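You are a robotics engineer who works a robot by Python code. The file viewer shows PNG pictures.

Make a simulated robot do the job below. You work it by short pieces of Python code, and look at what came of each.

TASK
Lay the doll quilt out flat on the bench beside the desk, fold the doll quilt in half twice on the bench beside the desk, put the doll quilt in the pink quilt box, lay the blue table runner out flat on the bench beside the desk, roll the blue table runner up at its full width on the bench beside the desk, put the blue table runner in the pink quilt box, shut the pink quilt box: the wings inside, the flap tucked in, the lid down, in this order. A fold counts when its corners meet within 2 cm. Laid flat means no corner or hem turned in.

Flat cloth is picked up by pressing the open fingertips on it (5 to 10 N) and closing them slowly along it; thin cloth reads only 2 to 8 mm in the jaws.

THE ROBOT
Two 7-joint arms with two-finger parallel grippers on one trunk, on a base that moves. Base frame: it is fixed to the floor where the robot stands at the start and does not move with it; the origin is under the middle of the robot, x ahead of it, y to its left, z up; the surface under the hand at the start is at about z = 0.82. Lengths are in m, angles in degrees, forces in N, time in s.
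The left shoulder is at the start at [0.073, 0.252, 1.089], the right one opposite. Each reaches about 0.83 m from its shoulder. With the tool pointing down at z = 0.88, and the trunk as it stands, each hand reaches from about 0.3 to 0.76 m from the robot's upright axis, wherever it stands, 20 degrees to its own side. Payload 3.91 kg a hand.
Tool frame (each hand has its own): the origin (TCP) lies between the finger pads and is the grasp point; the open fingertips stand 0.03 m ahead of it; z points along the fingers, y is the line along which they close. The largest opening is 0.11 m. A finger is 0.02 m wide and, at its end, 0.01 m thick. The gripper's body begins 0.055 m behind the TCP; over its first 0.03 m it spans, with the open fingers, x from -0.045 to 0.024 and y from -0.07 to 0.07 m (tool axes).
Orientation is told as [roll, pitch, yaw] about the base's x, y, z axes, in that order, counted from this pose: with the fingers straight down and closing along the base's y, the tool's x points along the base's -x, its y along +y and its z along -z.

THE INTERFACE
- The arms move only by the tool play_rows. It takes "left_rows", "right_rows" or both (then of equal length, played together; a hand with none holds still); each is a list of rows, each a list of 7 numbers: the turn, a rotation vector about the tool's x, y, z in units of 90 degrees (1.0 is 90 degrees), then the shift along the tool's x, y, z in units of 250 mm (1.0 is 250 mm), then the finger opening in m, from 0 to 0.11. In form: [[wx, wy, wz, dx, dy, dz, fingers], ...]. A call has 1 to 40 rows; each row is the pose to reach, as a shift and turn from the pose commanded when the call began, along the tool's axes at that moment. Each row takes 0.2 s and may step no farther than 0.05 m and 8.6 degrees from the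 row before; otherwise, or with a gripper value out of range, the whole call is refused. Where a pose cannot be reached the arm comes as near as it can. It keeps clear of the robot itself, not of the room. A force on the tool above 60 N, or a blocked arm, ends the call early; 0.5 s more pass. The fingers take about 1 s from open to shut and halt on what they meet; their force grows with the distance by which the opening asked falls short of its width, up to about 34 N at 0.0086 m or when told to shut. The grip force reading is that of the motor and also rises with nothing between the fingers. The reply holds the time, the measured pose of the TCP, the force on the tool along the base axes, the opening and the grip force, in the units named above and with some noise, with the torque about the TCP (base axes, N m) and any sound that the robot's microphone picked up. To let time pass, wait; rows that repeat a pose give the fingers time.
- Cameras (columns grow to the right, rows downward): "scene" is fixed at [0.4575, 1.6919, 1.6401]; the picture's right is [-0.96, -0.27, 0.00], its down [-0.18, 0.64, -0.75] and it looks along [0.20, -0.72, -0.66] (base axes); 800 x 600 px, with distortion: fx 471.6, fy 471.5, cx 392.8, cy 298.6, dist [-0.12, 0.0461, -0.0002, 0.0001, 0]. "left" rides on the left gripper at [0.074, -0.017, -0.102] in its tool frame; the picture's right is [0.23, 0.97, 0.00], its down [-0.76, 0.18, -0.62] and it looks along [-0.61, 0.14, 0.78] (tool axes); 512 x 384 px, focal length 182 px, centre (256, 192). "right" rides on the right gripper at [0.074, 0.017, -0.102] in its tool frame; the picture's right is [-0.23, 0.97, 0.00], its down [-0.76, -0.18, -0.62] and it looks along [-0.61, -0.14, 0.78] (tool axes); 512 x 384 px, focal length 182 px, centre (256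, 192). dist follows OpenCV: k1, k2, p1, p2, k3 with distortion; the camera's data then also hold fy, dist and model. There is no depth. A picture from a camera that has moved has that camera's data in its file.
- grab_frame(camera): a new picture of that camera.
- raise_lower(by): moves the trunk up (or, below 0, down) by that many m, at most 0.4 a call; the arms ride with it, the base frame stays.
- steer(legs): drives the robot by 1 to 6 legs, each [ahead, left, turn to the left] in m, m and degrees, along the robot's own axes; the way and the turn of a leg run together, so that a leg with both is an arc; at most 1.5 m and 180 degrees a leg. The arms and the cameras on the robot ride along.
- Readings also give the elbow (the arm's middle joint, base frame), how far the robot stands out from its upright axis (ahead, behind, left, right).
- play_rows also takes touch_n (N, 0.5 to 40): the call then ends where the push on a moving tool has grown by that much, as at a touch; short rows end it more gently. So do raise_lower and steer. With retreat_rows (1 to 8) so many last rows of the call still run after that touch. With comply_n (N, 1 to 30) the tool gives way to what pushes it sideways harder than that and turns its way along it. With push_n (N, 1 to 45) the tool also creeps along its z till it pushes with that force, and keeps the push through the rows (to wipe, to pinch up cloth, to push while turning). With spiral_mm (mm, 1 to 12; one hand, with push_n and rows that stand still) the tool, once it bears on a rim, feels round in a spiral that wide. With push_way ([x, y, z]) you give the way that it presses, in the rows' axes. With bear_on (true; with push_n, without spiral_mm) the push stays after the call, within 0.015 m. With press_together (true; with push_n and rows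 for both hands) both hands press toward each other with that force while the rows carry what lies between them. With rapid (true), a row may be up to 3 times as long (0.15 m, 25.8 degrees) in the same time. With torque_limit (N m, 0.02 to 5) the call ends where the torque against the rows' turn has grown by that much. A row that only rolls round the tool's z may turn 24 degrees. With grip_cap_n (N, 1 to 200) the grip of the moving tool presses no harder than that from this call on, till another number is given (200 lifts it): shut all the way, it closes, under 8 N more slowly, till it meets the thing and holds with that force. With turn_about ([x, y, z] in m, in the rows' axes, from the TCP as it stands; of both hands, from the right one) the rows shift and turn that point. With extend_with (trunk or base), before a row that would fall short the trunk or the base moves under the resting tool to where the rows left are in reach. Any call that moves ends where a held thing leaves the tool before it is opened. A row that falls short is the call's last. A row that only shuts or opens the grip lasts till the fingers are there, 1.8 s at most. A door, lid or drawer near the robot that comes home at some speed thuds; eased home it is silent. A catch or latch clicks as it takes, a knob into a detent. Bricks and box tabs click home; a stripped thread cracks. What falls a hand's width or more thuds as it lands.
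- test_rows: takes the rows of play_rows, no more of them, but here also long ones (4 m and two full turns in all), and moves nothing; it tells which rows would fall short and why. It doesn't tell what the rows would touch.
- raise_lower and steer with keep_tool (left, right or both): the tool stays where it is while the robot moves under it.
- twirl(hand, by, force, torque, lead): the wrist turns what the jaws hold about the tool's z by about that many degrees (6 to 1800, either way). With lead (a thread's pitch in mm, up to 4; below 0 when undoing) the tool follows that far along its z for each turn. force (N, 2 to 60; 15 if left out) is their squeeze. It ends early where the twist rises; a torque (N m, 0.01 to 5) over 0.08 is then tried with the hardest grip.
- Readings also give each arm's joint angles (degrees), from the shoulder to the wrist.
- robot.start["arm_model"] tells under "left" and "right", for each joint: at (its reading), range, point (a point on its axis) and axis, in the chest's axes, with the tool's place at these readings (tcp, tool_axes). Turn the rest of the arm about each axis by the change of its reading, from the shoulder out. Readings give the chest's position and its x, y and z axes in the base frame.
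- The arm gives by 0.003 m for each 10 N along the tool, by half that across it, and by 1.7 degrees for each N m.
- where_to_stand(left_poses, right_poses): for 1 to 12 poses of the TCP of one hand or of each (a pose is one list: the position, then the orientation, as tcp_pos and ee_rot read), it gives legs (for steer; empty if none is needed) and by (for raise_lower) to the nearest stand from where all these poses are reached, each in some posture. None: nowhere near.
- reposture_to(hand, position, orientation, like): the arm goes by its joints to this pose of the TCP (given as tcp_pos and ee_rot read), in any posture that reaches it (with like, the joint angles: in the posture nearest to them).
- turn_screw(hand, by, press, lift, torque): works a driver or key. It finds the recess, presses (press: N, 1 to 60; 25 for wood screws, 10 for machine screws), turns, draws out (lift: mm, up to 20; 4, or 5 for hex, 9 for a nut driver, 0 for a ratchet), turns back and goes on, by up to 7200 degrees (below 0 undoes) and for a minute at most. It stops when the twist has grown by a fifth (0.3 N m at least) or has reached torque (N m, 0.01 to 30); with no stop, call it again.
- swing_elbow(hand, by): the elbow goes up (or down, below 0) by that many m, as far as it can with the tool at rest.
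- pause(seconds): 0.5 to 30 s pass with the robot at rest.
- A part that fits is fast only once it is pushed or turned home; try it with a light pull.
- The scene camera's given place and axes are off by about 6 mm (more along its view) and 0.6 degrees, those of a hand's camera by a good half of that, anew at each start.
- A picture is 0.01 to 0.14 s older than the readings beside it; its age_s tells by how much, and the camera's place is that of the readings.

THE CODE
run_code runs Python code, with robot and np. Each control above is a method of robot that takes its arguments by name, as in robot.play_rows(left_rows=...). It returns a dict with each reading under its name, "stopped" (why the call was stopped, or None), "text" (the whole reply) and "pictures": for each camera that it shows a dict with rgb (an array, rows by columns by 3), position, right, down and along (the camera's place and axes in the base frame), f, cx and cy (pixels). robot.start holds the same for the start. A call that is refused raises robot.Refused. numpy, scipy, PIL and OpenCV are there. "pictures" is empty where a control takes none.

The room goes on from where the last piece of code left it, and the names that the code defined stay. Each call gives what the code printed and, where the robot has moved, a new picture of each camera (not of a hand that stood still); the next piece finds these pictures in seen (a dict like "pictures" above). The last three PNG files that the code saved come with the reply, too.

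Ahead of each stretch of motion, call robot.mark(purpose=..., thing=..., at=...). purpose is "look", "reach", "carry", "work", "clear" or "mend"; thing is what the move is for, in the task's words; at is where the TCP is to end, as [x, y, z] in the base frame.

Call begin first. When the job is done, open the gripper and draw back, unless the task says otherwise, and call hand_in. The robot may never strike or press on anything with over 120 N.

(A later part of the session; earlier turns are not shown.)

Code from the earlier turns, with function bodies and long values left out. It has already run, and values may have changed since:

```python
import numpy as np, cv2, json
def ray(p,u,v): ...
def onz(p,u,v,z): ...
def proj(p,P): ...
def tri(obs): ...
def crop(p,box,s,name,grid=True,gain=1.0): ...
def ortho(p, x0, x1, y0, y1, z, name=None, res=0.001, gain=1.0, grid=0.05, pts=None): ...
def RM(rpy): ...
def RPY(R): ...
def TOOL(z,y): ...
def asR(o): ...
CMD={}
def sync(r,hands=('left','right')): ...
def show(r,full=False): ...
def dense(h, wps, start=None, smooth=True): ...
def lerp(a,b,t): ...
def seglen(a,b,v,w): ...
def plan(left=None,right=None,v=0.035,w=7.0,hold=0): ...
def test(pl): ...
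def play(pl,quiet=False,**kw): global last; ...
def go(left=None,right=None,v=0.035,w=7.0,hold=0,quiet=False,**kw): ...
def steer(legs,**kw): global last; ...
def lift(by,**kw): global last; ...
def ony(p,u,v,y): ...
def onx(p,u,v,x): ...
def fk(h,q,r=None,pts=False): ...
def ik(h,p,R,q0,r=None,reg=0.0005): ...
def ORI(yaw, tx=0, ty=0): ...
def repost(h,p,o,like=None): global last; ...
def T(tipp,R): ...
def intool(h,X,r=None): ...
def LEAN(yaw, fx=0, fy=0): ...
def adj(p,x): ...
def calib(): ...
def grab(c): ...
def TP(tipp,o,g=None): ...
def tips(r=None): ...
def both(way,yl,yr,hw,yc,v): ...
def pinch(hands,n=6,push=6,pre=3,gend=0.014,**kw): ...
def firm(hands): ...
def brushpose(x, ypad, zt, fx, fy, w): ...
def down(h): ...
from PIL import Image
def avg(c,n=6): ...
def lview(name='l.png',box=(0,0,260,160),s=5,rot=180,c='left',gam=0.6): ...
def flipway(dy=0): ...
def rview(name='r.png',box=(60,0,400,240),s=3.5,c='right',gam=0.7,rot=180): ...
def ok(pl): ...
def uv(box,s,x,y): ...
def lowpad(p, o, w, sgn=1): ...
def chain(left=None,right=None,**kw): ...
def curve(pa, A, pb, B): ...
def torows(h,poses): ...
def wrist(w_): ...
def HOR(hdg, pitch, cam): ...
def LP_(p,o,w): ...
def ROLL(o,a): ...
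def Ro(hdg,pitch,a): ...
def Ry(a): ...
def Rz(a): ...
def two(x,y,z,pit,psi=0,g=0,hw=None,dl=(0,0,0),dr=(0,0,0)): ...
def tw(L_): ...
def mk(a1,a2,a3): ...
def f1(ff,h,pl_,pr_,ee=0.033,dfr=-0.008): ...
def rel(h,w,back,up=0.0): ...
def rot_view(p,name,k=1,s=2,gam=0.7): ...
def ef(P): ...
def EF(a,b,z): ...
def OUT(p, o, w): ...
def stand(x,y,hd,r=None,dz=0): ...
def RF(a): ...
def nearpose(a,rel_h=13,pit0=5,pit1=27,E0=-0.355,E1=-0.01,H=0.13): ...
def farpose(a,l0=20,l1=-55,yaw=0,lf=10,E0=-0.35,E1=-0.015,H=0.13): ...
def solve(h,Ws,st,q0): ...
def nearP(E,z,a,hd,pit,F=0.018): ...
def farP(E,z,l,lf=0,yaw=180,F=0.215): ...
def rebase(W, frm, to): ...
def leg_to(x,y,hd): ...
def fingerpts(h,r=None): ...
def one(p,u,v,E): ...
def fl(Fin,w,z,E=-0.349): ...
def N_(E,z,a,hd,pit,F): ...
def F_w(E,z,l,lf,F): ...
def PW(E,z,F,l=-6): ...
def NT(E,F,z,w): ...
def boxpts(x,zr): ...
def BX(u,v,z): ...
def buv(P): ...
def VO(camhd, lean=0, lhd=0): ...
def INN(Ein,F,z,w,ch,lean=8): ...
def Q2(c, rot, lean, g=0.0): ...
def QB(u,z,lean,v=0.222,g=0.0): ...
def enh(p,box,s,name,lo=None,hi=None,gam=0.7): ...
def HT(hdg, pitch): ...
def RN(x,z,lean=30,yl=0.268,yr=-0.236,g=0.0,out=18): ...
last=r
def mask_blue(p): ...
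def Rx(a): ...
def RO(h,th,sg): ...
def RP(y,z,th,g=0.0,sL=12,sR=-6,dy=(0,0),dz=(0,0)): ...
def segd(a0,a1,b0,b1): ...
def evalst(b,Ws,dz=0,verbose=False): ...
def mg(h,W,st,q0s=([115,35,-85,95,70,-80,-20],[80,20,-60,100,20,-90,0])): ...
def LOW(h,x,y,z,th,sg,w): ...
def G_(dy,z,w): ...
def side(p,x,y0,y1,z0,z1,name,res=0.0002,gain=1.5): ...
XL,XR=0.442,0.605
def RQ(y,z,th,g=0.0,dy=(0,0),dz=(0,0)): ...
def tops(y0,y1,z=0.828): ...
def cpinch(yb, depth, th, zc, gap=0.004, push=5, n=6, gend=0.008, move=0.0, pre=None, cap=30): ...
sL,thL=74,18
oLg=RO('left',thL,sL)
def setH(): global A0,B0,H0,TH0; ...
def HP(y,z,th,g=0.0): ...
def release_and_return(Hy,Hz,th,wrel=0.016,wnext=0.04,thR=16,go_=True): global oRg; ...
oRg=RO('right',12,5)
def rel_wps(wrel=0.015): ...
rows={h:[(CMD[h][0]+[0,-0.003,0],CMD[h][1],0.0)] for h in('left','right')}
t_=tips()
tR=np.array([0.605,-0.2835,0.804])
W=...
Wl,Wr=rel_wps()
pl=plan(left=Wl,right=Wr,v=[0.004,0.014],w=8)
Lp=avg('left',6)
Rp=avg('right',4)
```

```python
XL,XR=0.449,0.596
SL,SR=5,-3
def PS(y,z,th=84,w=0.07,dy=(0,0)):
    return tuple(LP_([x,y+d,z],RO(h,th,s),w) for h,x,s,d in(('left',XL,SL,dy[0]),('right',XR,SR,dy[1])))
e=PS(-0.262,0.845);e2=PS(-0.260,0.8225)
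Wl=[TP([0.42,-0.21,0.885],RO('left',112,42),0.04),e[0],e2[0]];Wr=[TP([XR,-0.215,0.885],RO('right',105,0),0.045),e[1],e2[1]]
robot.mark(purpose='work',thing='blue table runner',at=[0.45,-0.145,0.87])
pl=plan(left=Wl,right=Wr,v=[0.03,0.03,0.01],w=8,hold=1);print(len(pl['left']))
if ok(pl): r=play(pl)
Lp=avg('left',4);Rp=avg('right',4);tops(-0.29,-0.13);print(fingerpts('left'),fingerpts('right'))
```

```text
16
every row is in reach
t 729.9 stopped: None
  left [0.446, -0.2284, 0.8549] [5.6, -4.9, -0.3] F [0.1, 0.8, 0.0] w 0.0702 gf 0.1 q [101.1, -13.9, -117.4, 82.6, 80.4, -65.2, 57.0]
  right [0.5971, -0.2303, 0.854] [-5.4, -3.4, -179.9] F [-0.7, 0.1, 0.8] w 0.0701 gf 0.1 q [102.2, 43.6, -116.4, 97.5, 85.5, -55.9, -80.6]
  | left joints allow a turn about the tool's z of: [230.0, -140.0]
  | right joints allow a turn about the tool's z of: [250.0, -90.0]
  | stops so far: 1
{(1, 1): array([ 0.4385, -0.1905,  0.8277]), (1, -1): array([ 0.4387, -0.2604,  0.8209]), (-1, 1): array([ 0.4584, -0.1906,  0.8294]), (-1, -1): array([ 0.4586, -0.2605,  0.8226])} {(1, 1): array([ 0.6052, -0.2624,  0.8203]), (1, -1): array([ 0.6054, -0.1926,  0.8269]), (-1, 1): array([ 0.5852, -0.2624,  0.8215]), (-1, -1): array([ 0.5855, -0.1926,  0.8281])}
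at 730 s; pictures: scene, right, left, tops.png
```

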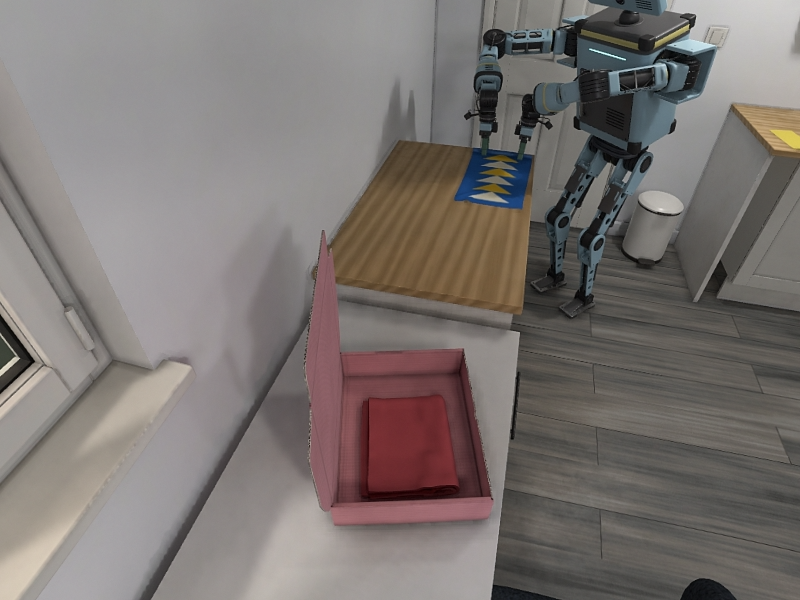

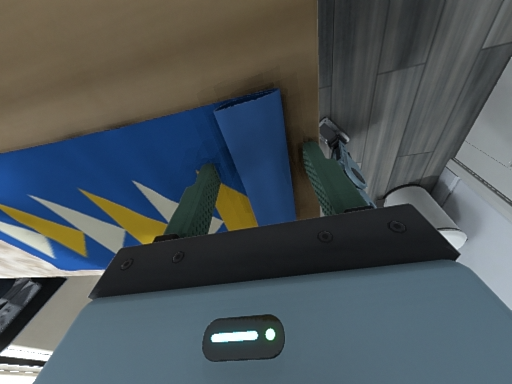

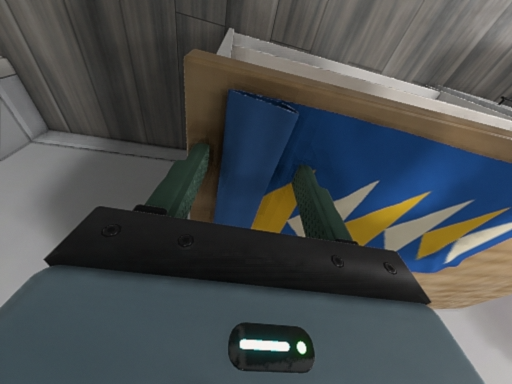

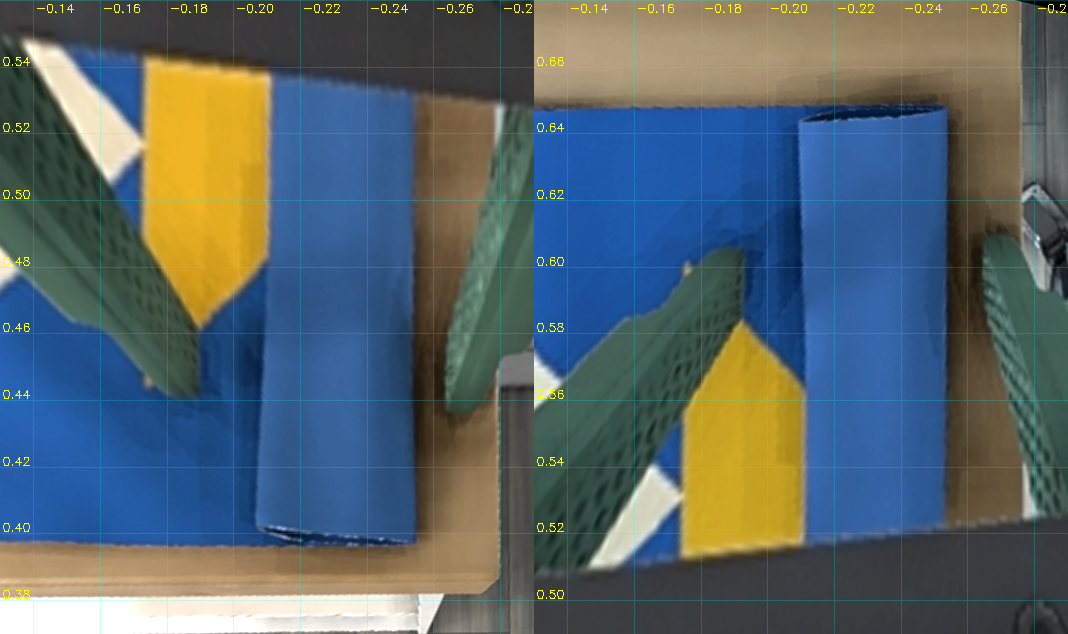

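```python
yb=-0.251
def cyc(yb,r=0.0146,phis=(70,100,130),dz=-0.002,lead=0.004):
    return [(yb+lead+r*(np.radians(f)-np.sin(np.radians(f))),0.8225+r*(1-np.cos(np.radians(f)))+dz) for f in phis]
P=[(yb+0.003,0.8222)]+cyc(yb,phis=(60,90,115,135));print(np.round(P,4))
pl=plan(**tw([PS(y,z,dy=(0,0.0015)) for y,z in P]),v=0.006,hold=1);print(len(pl['left']))
if ok(pl): r=play(pl)
Lp=avg('left',4);Rp=avg('right',4);tops(-0.29,-0.13,0.835);enh(Lp,(190,60,350,230),5,'l.png');enh(Rp,(170,60,330,230),5,'r.png')
```

```text
[[-0.248   0.8222]
 [-0.2444  0.8278]
 [-0.2387  0.8351]
 [-0.2309  0.8413]
 [-0.2229  0.8454]]
12
every row is in reach
t 732.6 stopped: None
  left [0.4454, -0.1914, 0.8786] [5.6, -5.0, -0.3] F [0.2, 0.4, -0.3] w 0.0702 gf 0.1 q [104.2, -8.3, -115.5, 86.0, 81.7, -66.0, 53.7]
  right [0.5978, -0.192, 0.8777] [-5.5, -3.3, -179.8] F [-0.1, -0.1, 0.7] w 0.0702 gf 0.0 q [104.3, 38.4, -114.7, 92.9, 89.7, -58.4, -81.4]
  | left joints allow a turn about the tool's z of: [220.0, -120.0]
  | right joints allow a turn about the tool's z of: [250.0, -90.0]
  | stops so far: 1
at 733 s; pictures: scene, right, left, tops.png, l.png, r.png
```

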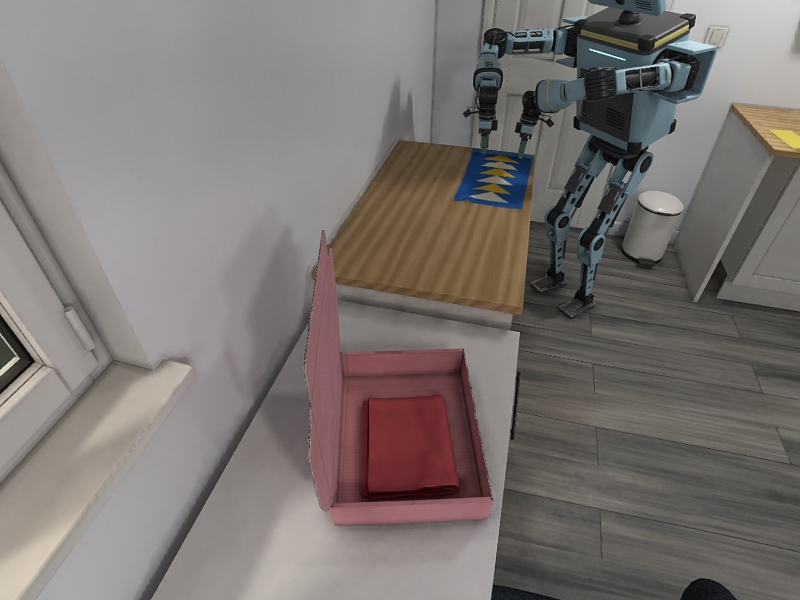

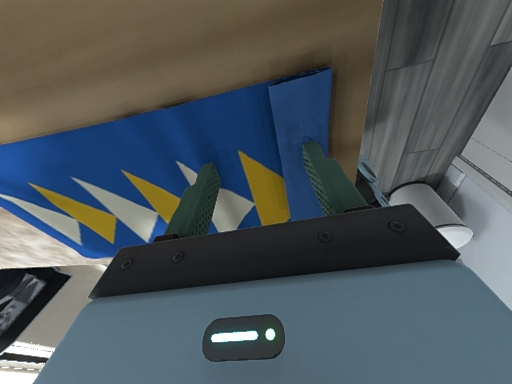

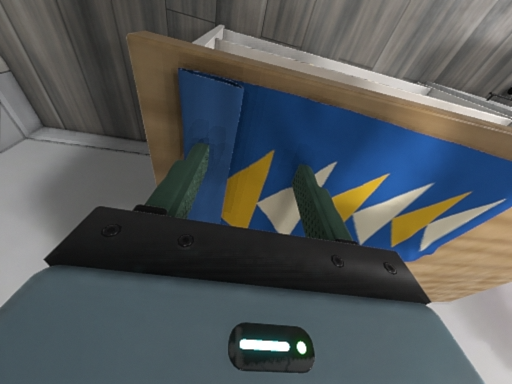

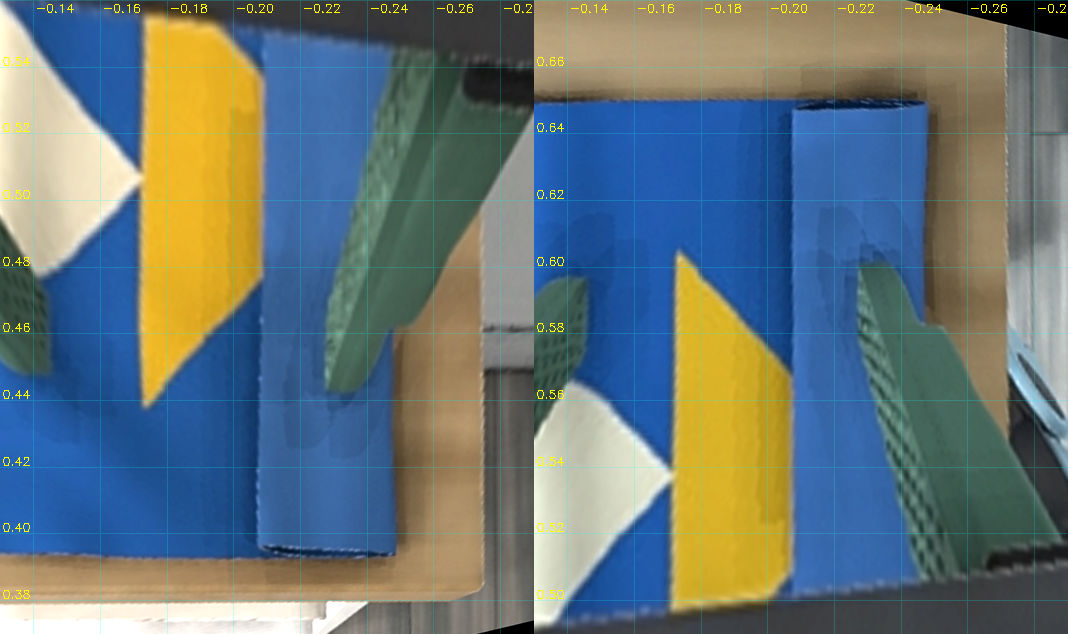

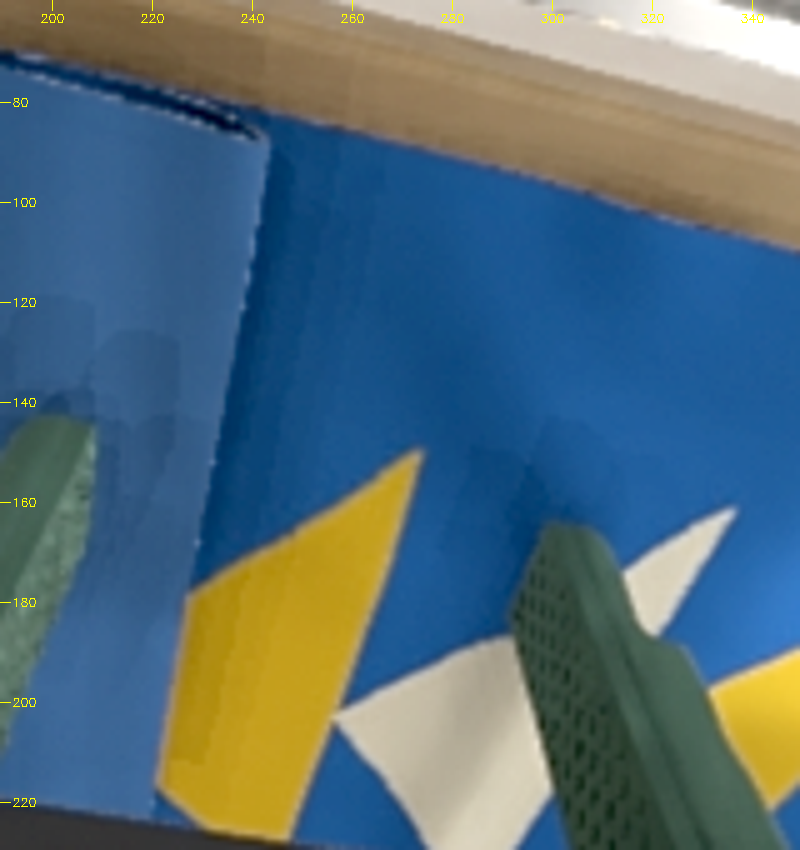

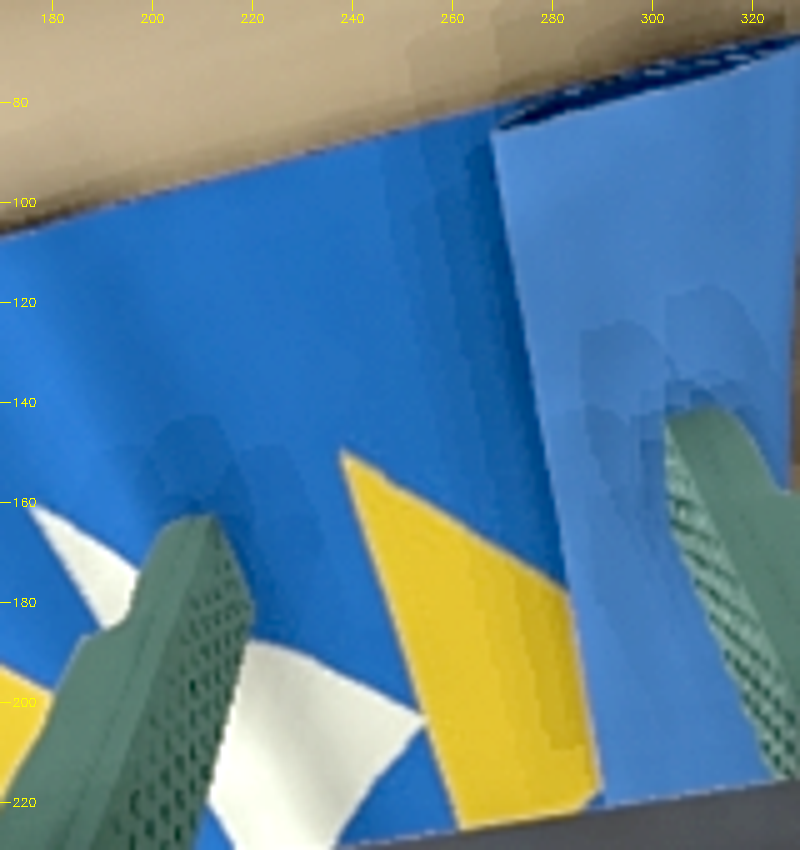

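```python
XC=0.523
def left_pre(w=0.04,z=0.806): return [LP_([0.387,-0.299,z+0.016],RO('left',thL+12,sL+3),w),LP_([0.391,-0.301,z],oLg,w)]
e=TP([XC,-0.222,0.853],RO('right',90,-2),0.0)
c=CMD['right'];Wl=[TP([0.425,-0.205,0.875],RO('left',80,25),0.05),TP([0.39,-0.262,0.877],RO('left',60,60),0.04)]+left_pre()
Wr=[(c[0]+[0,-0.008,0.012],c[1],0.04),TP([0.55,-0.22,0.865],RO('right',90,-2),0.0),e,TP([XC,-0.222,0.830],RO('right',90,-2),0.0)]
robot.mark(purpose='work',thing='blue table runner',at=[0.523,-0.266,0.854])
pl=plan(left=Wl,right=Wr,v=[0.025,0.03,0.03,0.008],w=8);print(len(pl['left']))
if ok(pl):
    r=play(pl,quiet=True)
    p,R_,g=CMD['right']
    r=play({'right':[(p,R_,0.0)]*4+[(p+[0,-0.040*(k+1)/6,0],R_,0.0) for k in range(6)]},push_n=4)
print(tips())
Lp=avg('left',4);Rp=avg('right',4)
side(Lp,0.397,-0.33,-0.21,0.79,0.85,'l.png',res=0.00012);ortho(Rp,0.40,0.68,-0.32,-0.16,0.826,'r.png',res=0.0003,gain=1.6,grid=0.02)
```

```text
17
every row is in reach
t 738.8 stopped: None
  left [0.3619, -0.3027, 0.8268] [84.7, -17.8, -73.0] F [0.1, -0.4, 0.1] w 0.0401 gf 0.1 q [66.9, -12.5, -140.6, 95.4, -34.5, -104.4, 47.2]
  right [0.5237, -0.2621, 0.8546] [-0.2, -2.1, 179.9] F [-0.8, 1.2, 5.3] w 0.0005 gf 0.0 q [103.8, 42.7, -120.0, 111.7, 77.8, -60.7, -63.6]
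  | right joints allow a turn about the tool's z of: [240.0, -110.0]
  | stops so far: 1
{'left': array([ 0.3907, -0.2948,  0.8242]), 'right': array([ 0.5226, -0.262 ,  0.8246])}
at 739 s; pictures: scene, right, left, l.png, r.png
```

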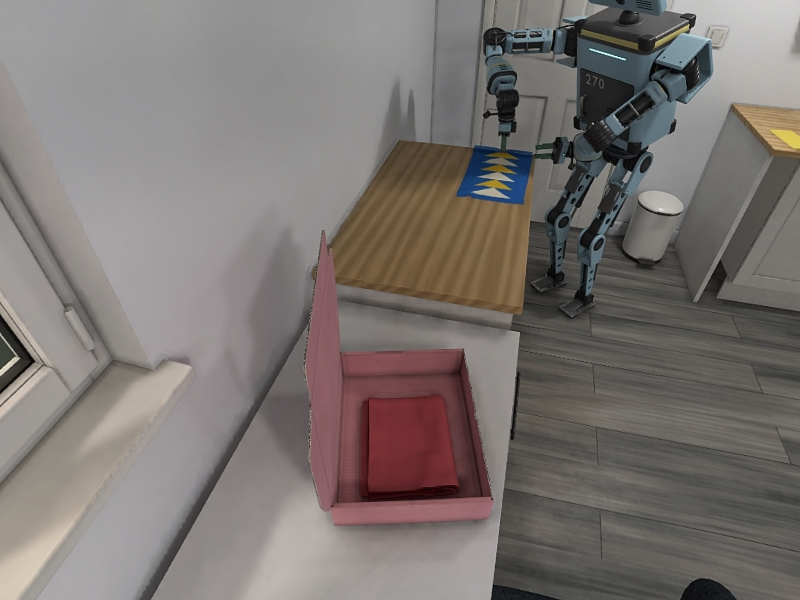

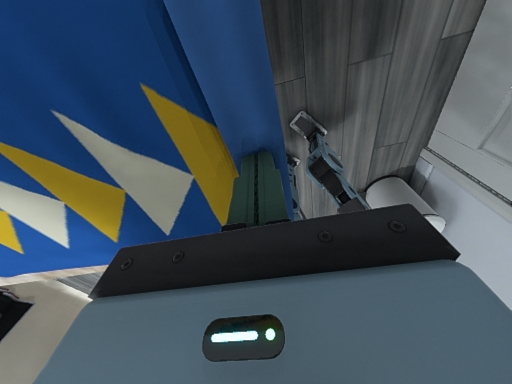

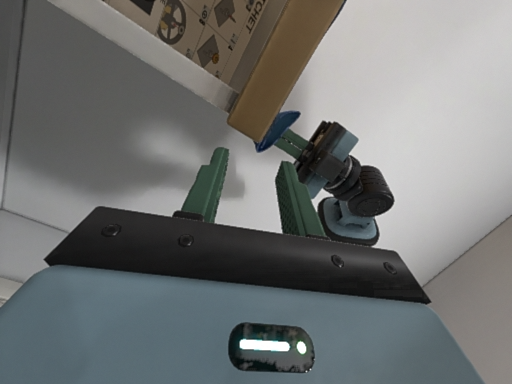

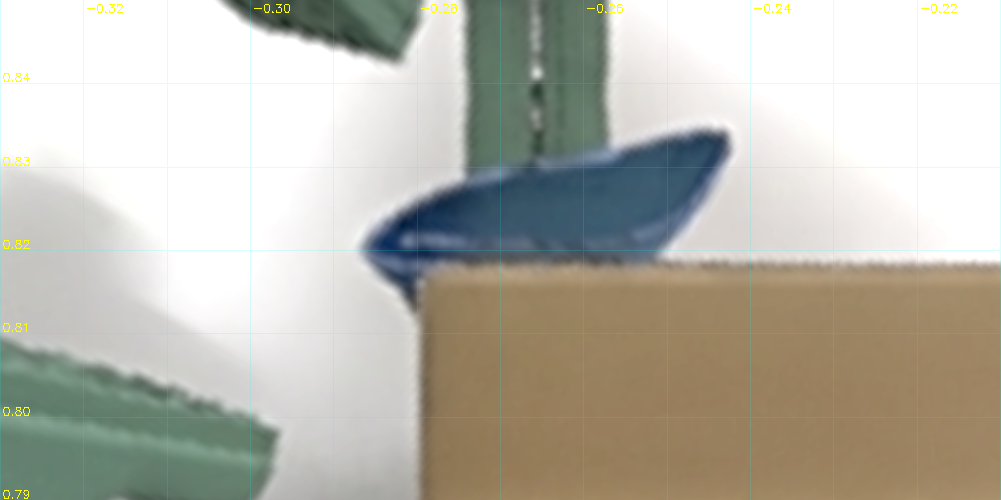

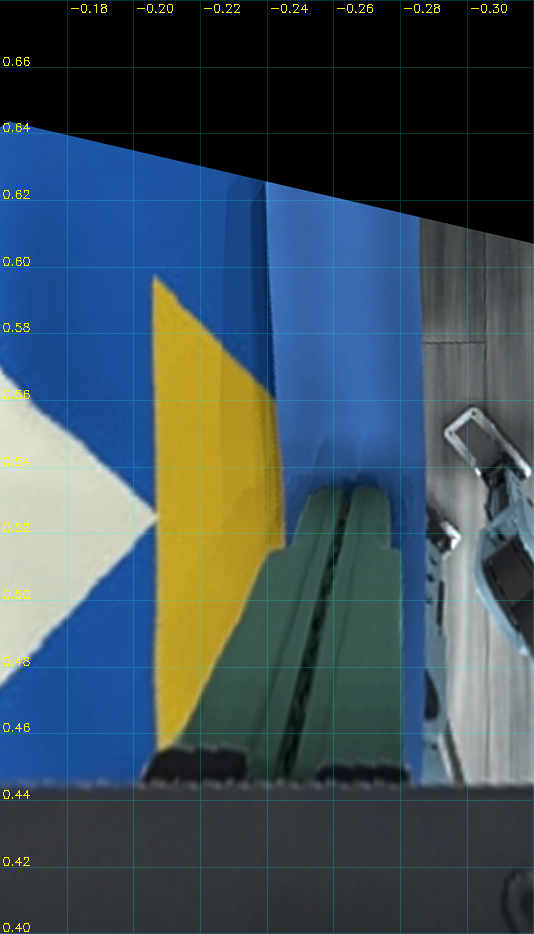

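```python
p,R_,g=CMD['right']
r=play({'right':[(p+[0,-0.004,0],R_,0.0),(p+[0,-0.008,0],R_,0.0)]},push_n=4,quiet=True)
tL=np.array([0.452,-0.2930,0.806])
Wl=[G_(0,0.804,0.04)[0],G_(0,0.813,0.03)[0],G_(-0.0005,0.819,0.016)[0],G_(-0.0005,0.8205,0.006)[0],G_(-0.0005,0.8215,0.0)[0]]
pl=plan(left=Wl,v=[0.016,0.006,0.006,0.004,0.004],hold=2)
if ok(pl): r=play(pl,grip_cap_n=30)
Lp=avg('left',4)
side(Lp,0.397,-0.33,-0.21,0.79,0.85,'l.png',res=0.00012)
```

```text
every row is in reach
t 742.1 stopped: None
  left [0.4231, -0.3015, 0.8284] [85.2, -17.5, -73.1] F [0.5, 1.3, 4.2] w 0.003 gf 33.8 q [59.8, -7.9, -125.0, 86.4, -43.8, -88.1, 38.6]
  right [0.5231, -0.2716, 0.8533] [0.2, -2.1, 179.8] F [0.8, 0.7, 1.0] w 0.0 gf 26.4 q [103.7, 44.0, -120.5, 113.0, 76.9, -60.6, -63.3]
  | left joints allow a turn about the tool's z of: [70.0, -150.0]
  | stops so far: 1
at 742 s; pictures: scene, right, left, l.png
```

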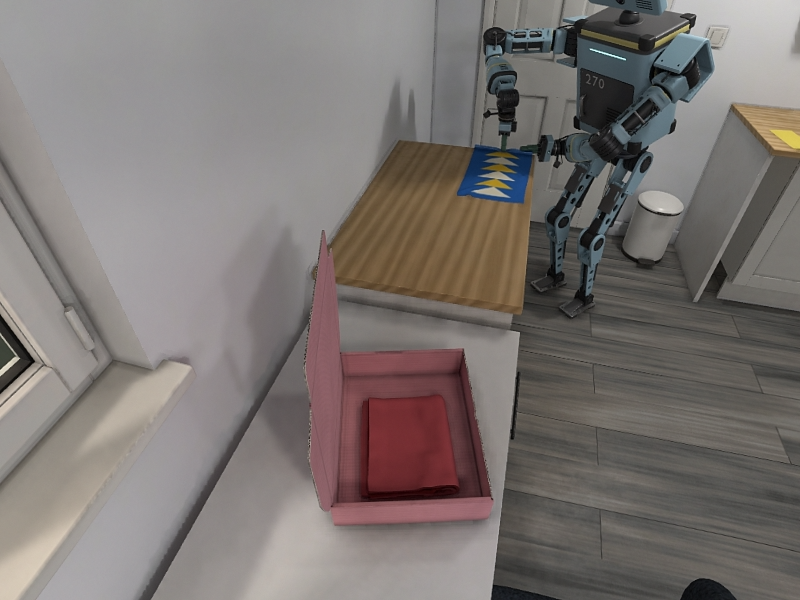

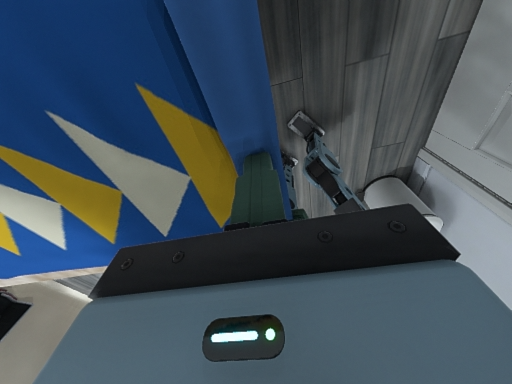

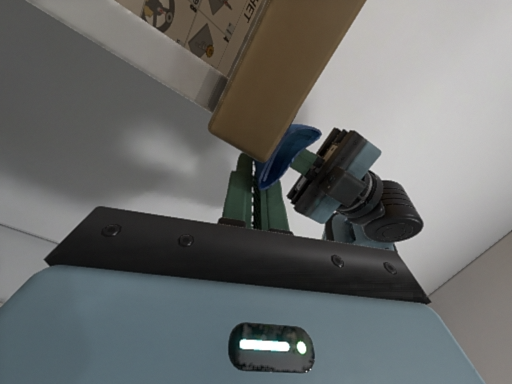

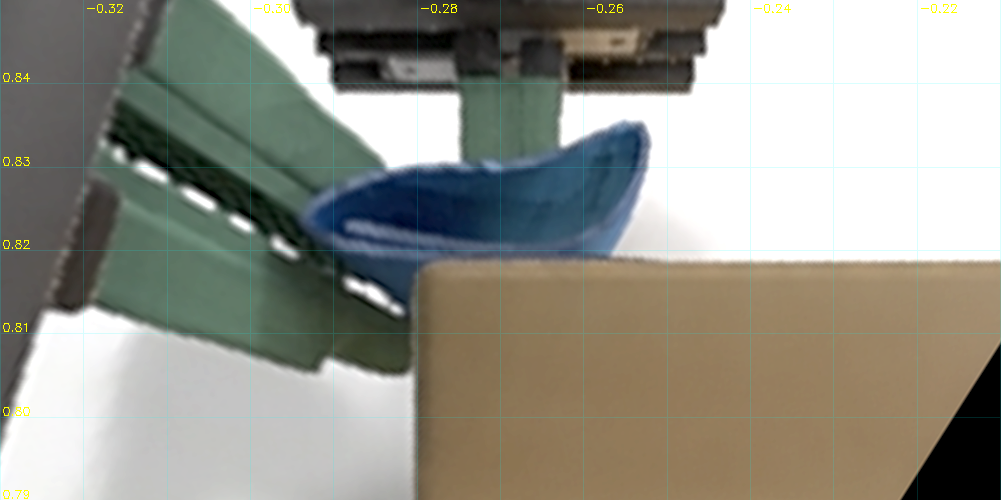

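```python
print(tips())
print(CMD)
```

```text
{'left': array([ 0.4519, -0.2935,  0.826 ]), 'right': array([ 0.522 , -0.2717,  0.8233])}
{'left': (array([ 0.4232, -0.3014,  0.8271]), array([[-0.2756,  0.    ,  0.9613],
       [ 0.9142,  0.309 ,  0.2621],
       [-0.297 ,  0.9511, -0.0852]]), 0.0), 'right': (array([ 0.5233, -0.2717,  0.8538]), array([[ 0.9993, -0.0034, -0.0367],
       [-0.0035, -1.    , -0.0034],
       [-0.0366,  0.0035, -0.9993]]), 0.0)}
at 742 s; pictures: none, as the robot has not moved
```

```python
Lp=grab('left');Rp=grab('right');Sp=grab('scene')
Image.fromarray(np.concatenate([Lp['rgb'],Rp['rgb']],1)).resize((1536,576),Image.LANCZOS).save('hands.png')
Image.fromarray(Sp['rgb']).save('scene.png')
tops(-0.33,-0.15)
print(tL,tR,XL,XR,SL,SR,thL,sL,oRg[:,2])
print(last['text'])
```

```text
[ 0.452 -0.293  0.806] [ 0.605  -0.2835  0.804 ] 0.449 0.596 5 -3 18 74 [ 0.0872  0.9744 -0.2071]
time_s: 742.1
left_tcp_pos: [0.4231, -0.3015, 0.8284]
left_ee_rot: [85.2, -17.5, -73.1]
left_force: [0.5, 1.3, 4.2]
left_mean force: [-0.3, 1.68, 4.5]
left_moment: [0.08, -0.13, 0.0]
left_gripper_width: 0.003
left_finger_force: 33.8
left_joint angles: [59.8, -7.9, -125.0, 86.4, -43.8, -88.1, 38.6]
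left_elbow: [0.1479, -0.0894, 0.976]
right_tcp_pos: [0.5231, -0.2716, 0.8533]
right_ee_rot: [0.2, -2.1, 179.8]
right_force: [0.8, 0.7, 1.0]
right_mean force: [-0.02, 0.13, 0.68]
right_moment: [0.0, 0.02, -0.02]
right_gripper_width: 0.0
right_finger_force: 26.4
right_joint angles: [103.7, 44.0, -120.5, 113.0, 76.9, -60.6, -63.3]
right_elbow: [0.6284, -0.5199, 1.1958]
left joints allow a turn about the tool's z of: [70.0, -150.0]
trunk travel left (down, up): [-0.476, 0.038]
robot x, y, heading: [0.0995, -0.3933, 44.2]
stands out: [0.453, 0.28, 0.314, 0.54]
chest position: [0.1054, -0.3815, 1.2273]
chest axes: [[0.6877, 0.6724, -0.2737], [-0.6991, 0.715, -0.0002], [0.1956, 0.1915, 0.9618]]
stops so far: 1
at 742 s; pictures: hands.png, scene.png, tops.png
```

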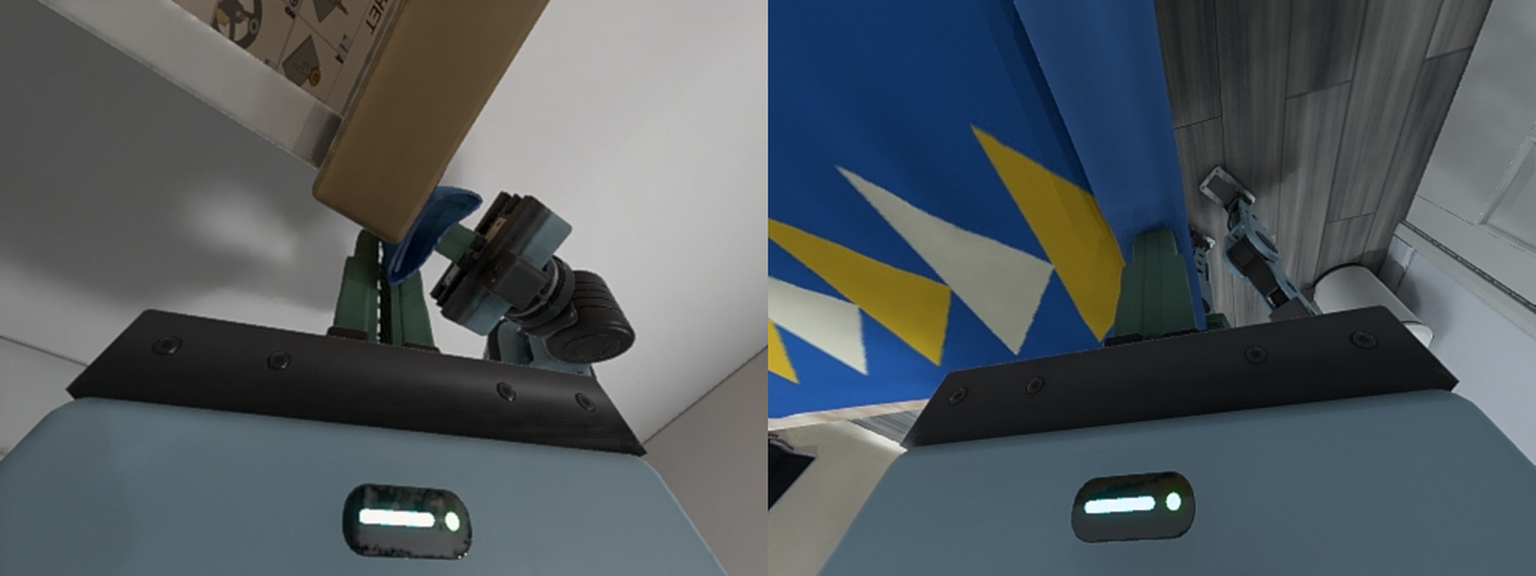

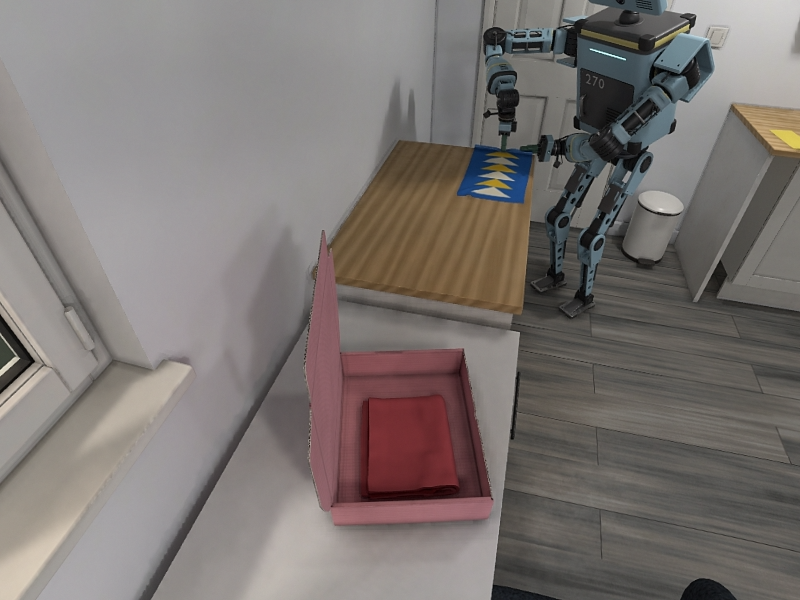

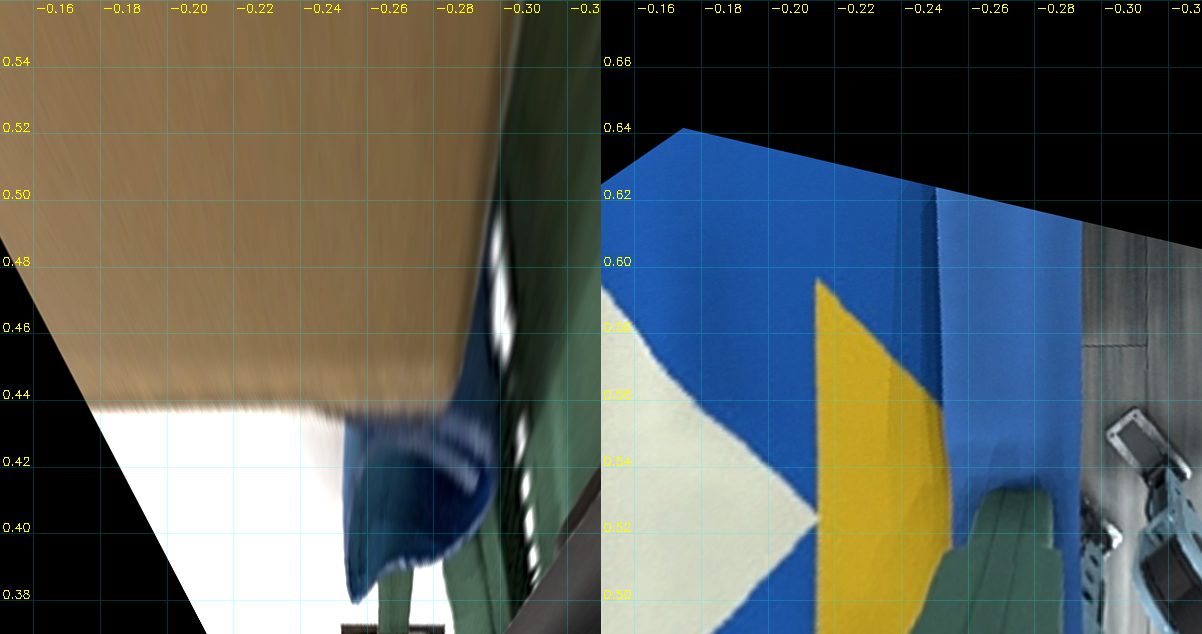

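```python
oRg=RO('right',12,5);tR=np.array([0.600,-0.2835,0.804])
robot.mark(purpose='reach',thing='blue table runner',at=[float(x) for x in LP_(tR,oRg,0.038)[0]])
p0=CMD['right']
Wr=[(p0[0]+[0.004,-0.002,0.025],p0[1],0.0),TP([0.590,-0.305,0.868],RO('right',52,3),0.03),LP_([XR,-0.320,0.818],RO('right',22,5),0.038),LP_(tR+[0,-0.022,0],oRg,0.038)]
pl=plan(right=Wr,v=[0.015,0.03,0.03,0.016],w=8.3);print(len(pl['right']))
if ok(pl): r=play(pl)
```

```text
13
every row is in reach
t 746.1 stopped: None
  left [0.4233, -0.301, 0.8285] [85.1, -17.5, -73.0] F [0.0, 0.2, 5.1] w 0.003 gf 34.2 q [59.6, -8.0, -125.0, 86.2, -43.8, -88.0, 38.7]
  right [0.5985, -0.3302, 0.8278] [-77.9, 1.3, 175.4] F [0.0, 0.1, 0.3] w 0.0381 gf 0.0 q [-3.3, 45.9, -11.0, 100.2, -37.9, 25.0, -20.5]
  | right joints allow a turn about the tool's z of: [260.0, -170.0]
  | stops so far: 1
at 746 s; pictures: scene, right
```

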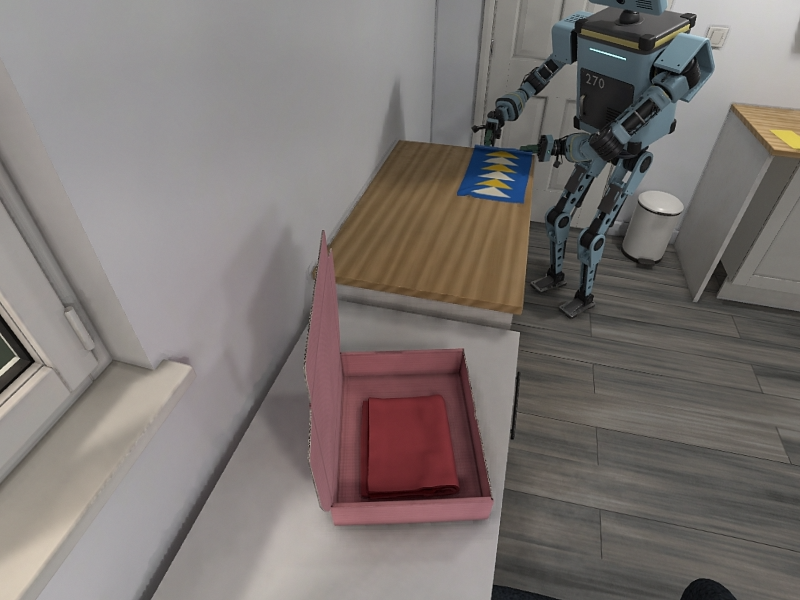

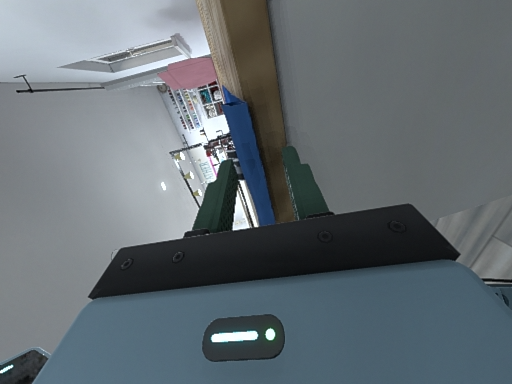

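```python
Lp=grab('left');Rp=grab('right')
side(Lp,0.397,-0.32,-0.22,0.79,0.87,'a.png');side(Rp,0.647,-0.32,-0.22,0.79,0.87,'b.png')
a=np.array(Image.open('a.png'));b=np.array(Image.open('b.png'))
Image.fromarray(np.concatenate([a,b],1)).save('prof.png')
c=Image.fromarray(Rp['rgb'][60:240,170:350]).resize((900,900),Image.BICUBIC).rotate(-90);c.save('b.png')
c=Image.fromarray(Lp['rgb'][90:240,200:350]).resize((900,900),Image.BICUBIC);c.save('a.png')
print(Rp['position'],Lp['position'])
```

```text
[ 0.6637 -0.4389  0.8367] [ 0.3038 -0.2666  0.7978]
at 746 s; pictures: prof.png, b.png, a.png
```

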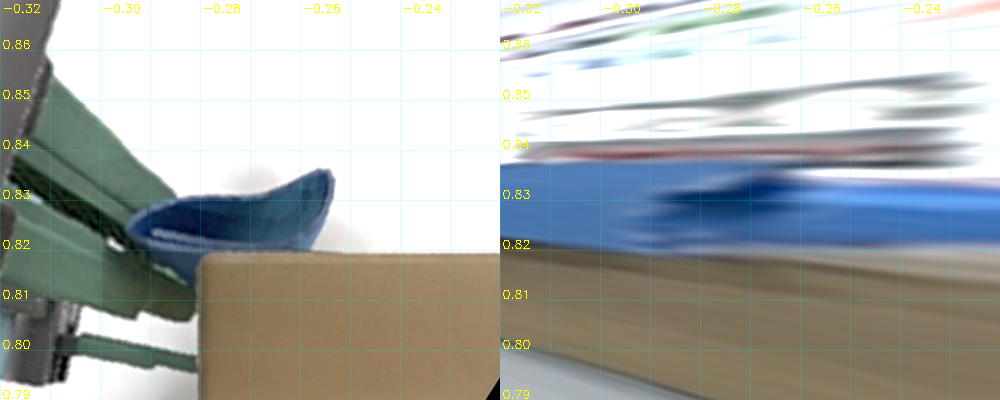

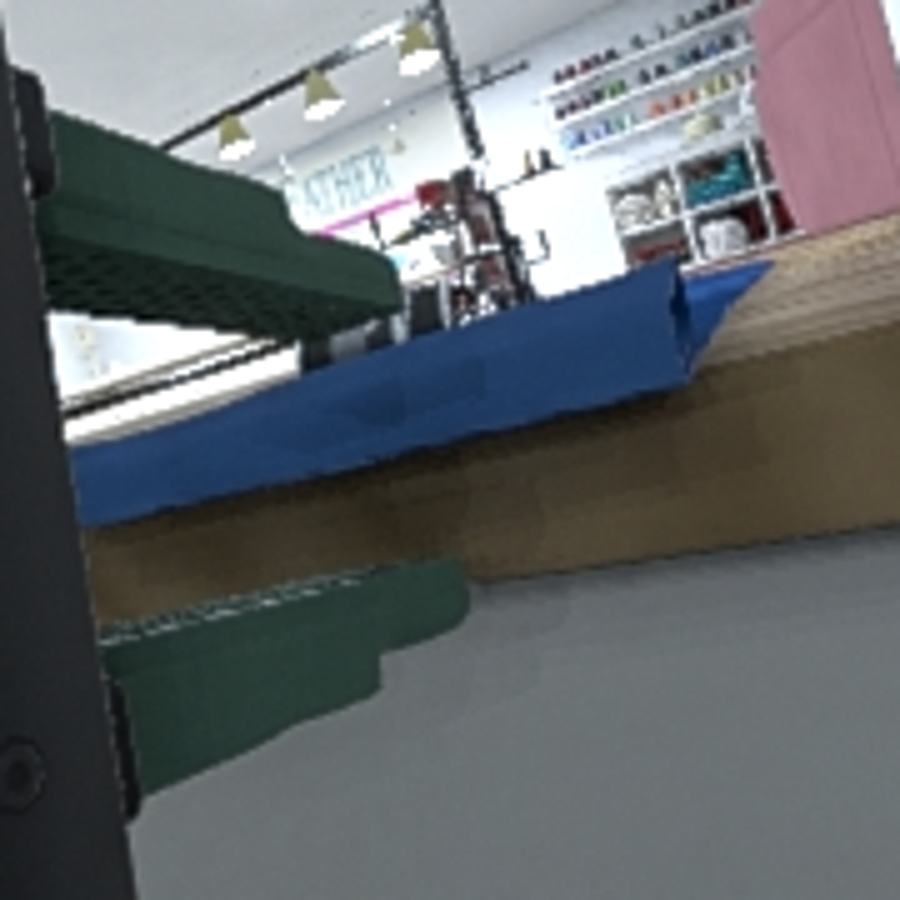

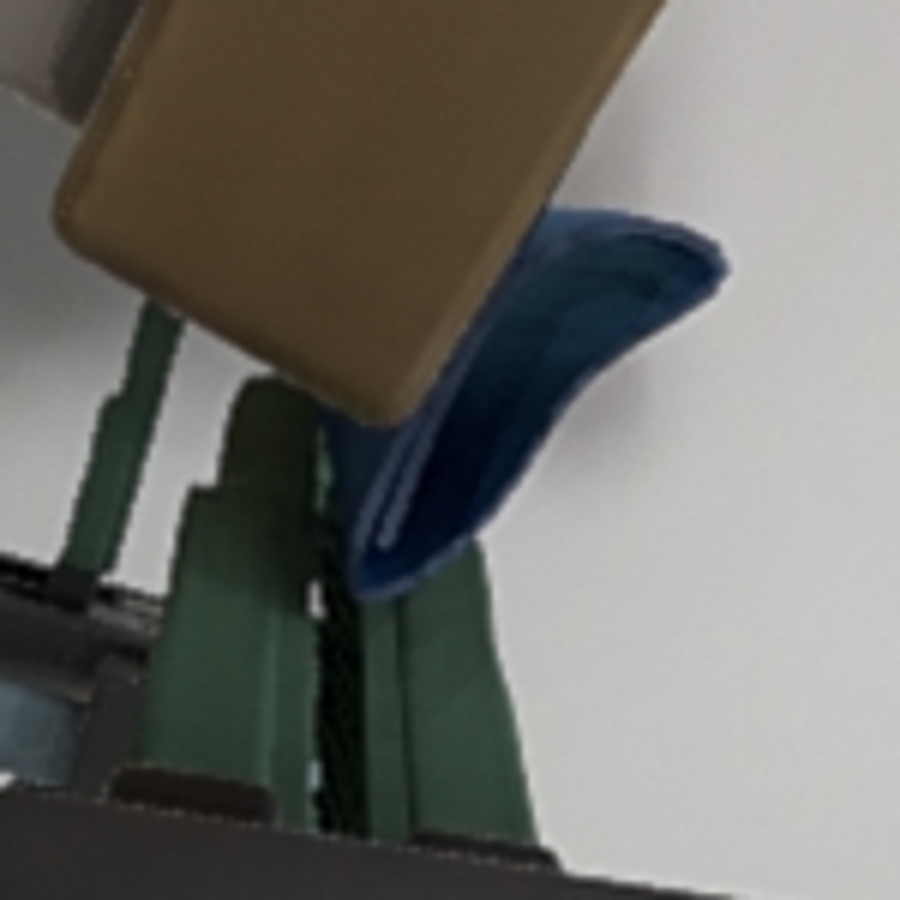

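```python
def graspR(seq=((0,0.804,0.036),(0,0.813,0.026),(-0.0005,0.819,0.014),(-0.0005,0.8205,0.005),(-0.0005,0.8215,0))):
    Wr=[G_(*s)[1] for s in seq]
    pl=plan(right=Wr,v=[0.012,0.006,0.004,0.002,0.002],hold=2);print(len(pl['right']))
    if ok(pl): return play(pl)
r=graspR();print(tips())
```

```text
9
every row is in reach
t 748.0 stopped: None
  left [0.4233, -0.3011, 0.8285] [85.1, -17.5, -73.0] F [0.3, 0.6, 5.6] w 0.003 gf 34.3 q [59.5, -8.0, -125.0, 86.2, -43.7, -88.0, 38.7]
  right [0.5973, -0.3137, 0.8291] [-78.0, 0.9, 175.5] F [-0.3, -0.4, 2.0] w 0.0072 gf 19.8 q [0.0, 45.5, -14.2, 99.6, -38.8, 23.2, -19.1]
  | right joints allow a turn about the tool's z of: [270.0, -170.0]
  | stops so far: 1
{'left': array([ 0.4521, -0.2931,  0.8261]), 'right': array([ 0.5997, -0.2845,  0.8229])}
at 748 s; pictures: scene, right
```

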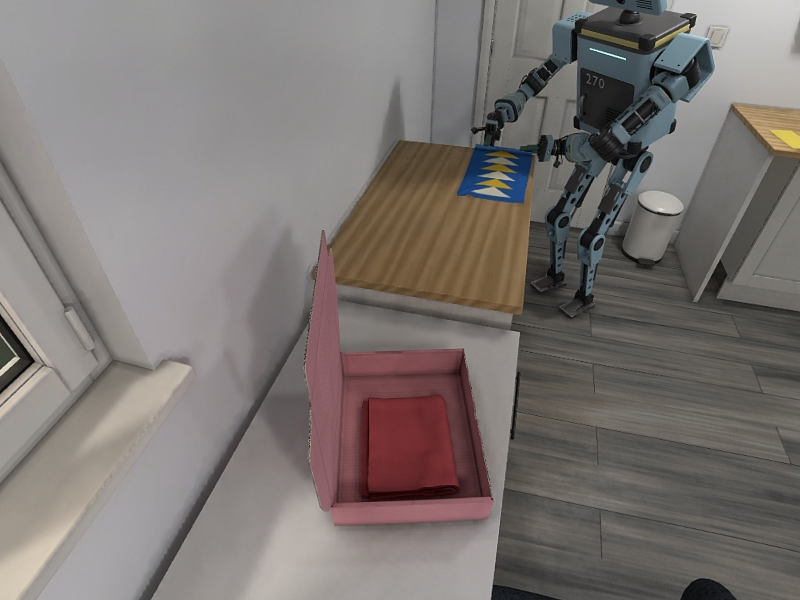

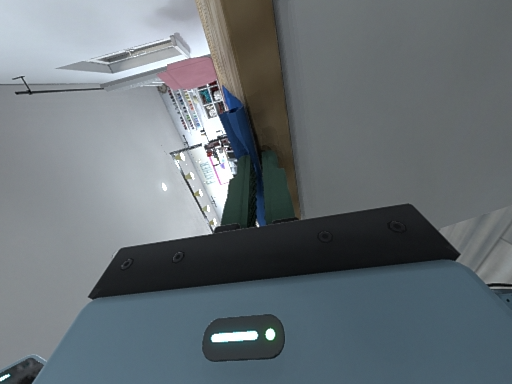

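```python
g=robot.grab_frame(camera='right');print([k for k in g]);print(g.get('right_gripper_width'),g.get('right_finger_force'),g['text'][:600])
Rp=g['pictures']['right'];Lp=grab('left')
c=Image.fromarray(Rp['rgb'][70:240,190:330]).resize((700,850),Image.BICUBIC).rotate(-90,expand=True);c.save('b.png')
side(Lp,0.397,-0.32,-0.22,0.79,0.87,'a.png')
```

```text
['stopped', 'text', 'taken', 'pictures']
None None taken
at 748 s; pictures: b.png, a.png
```

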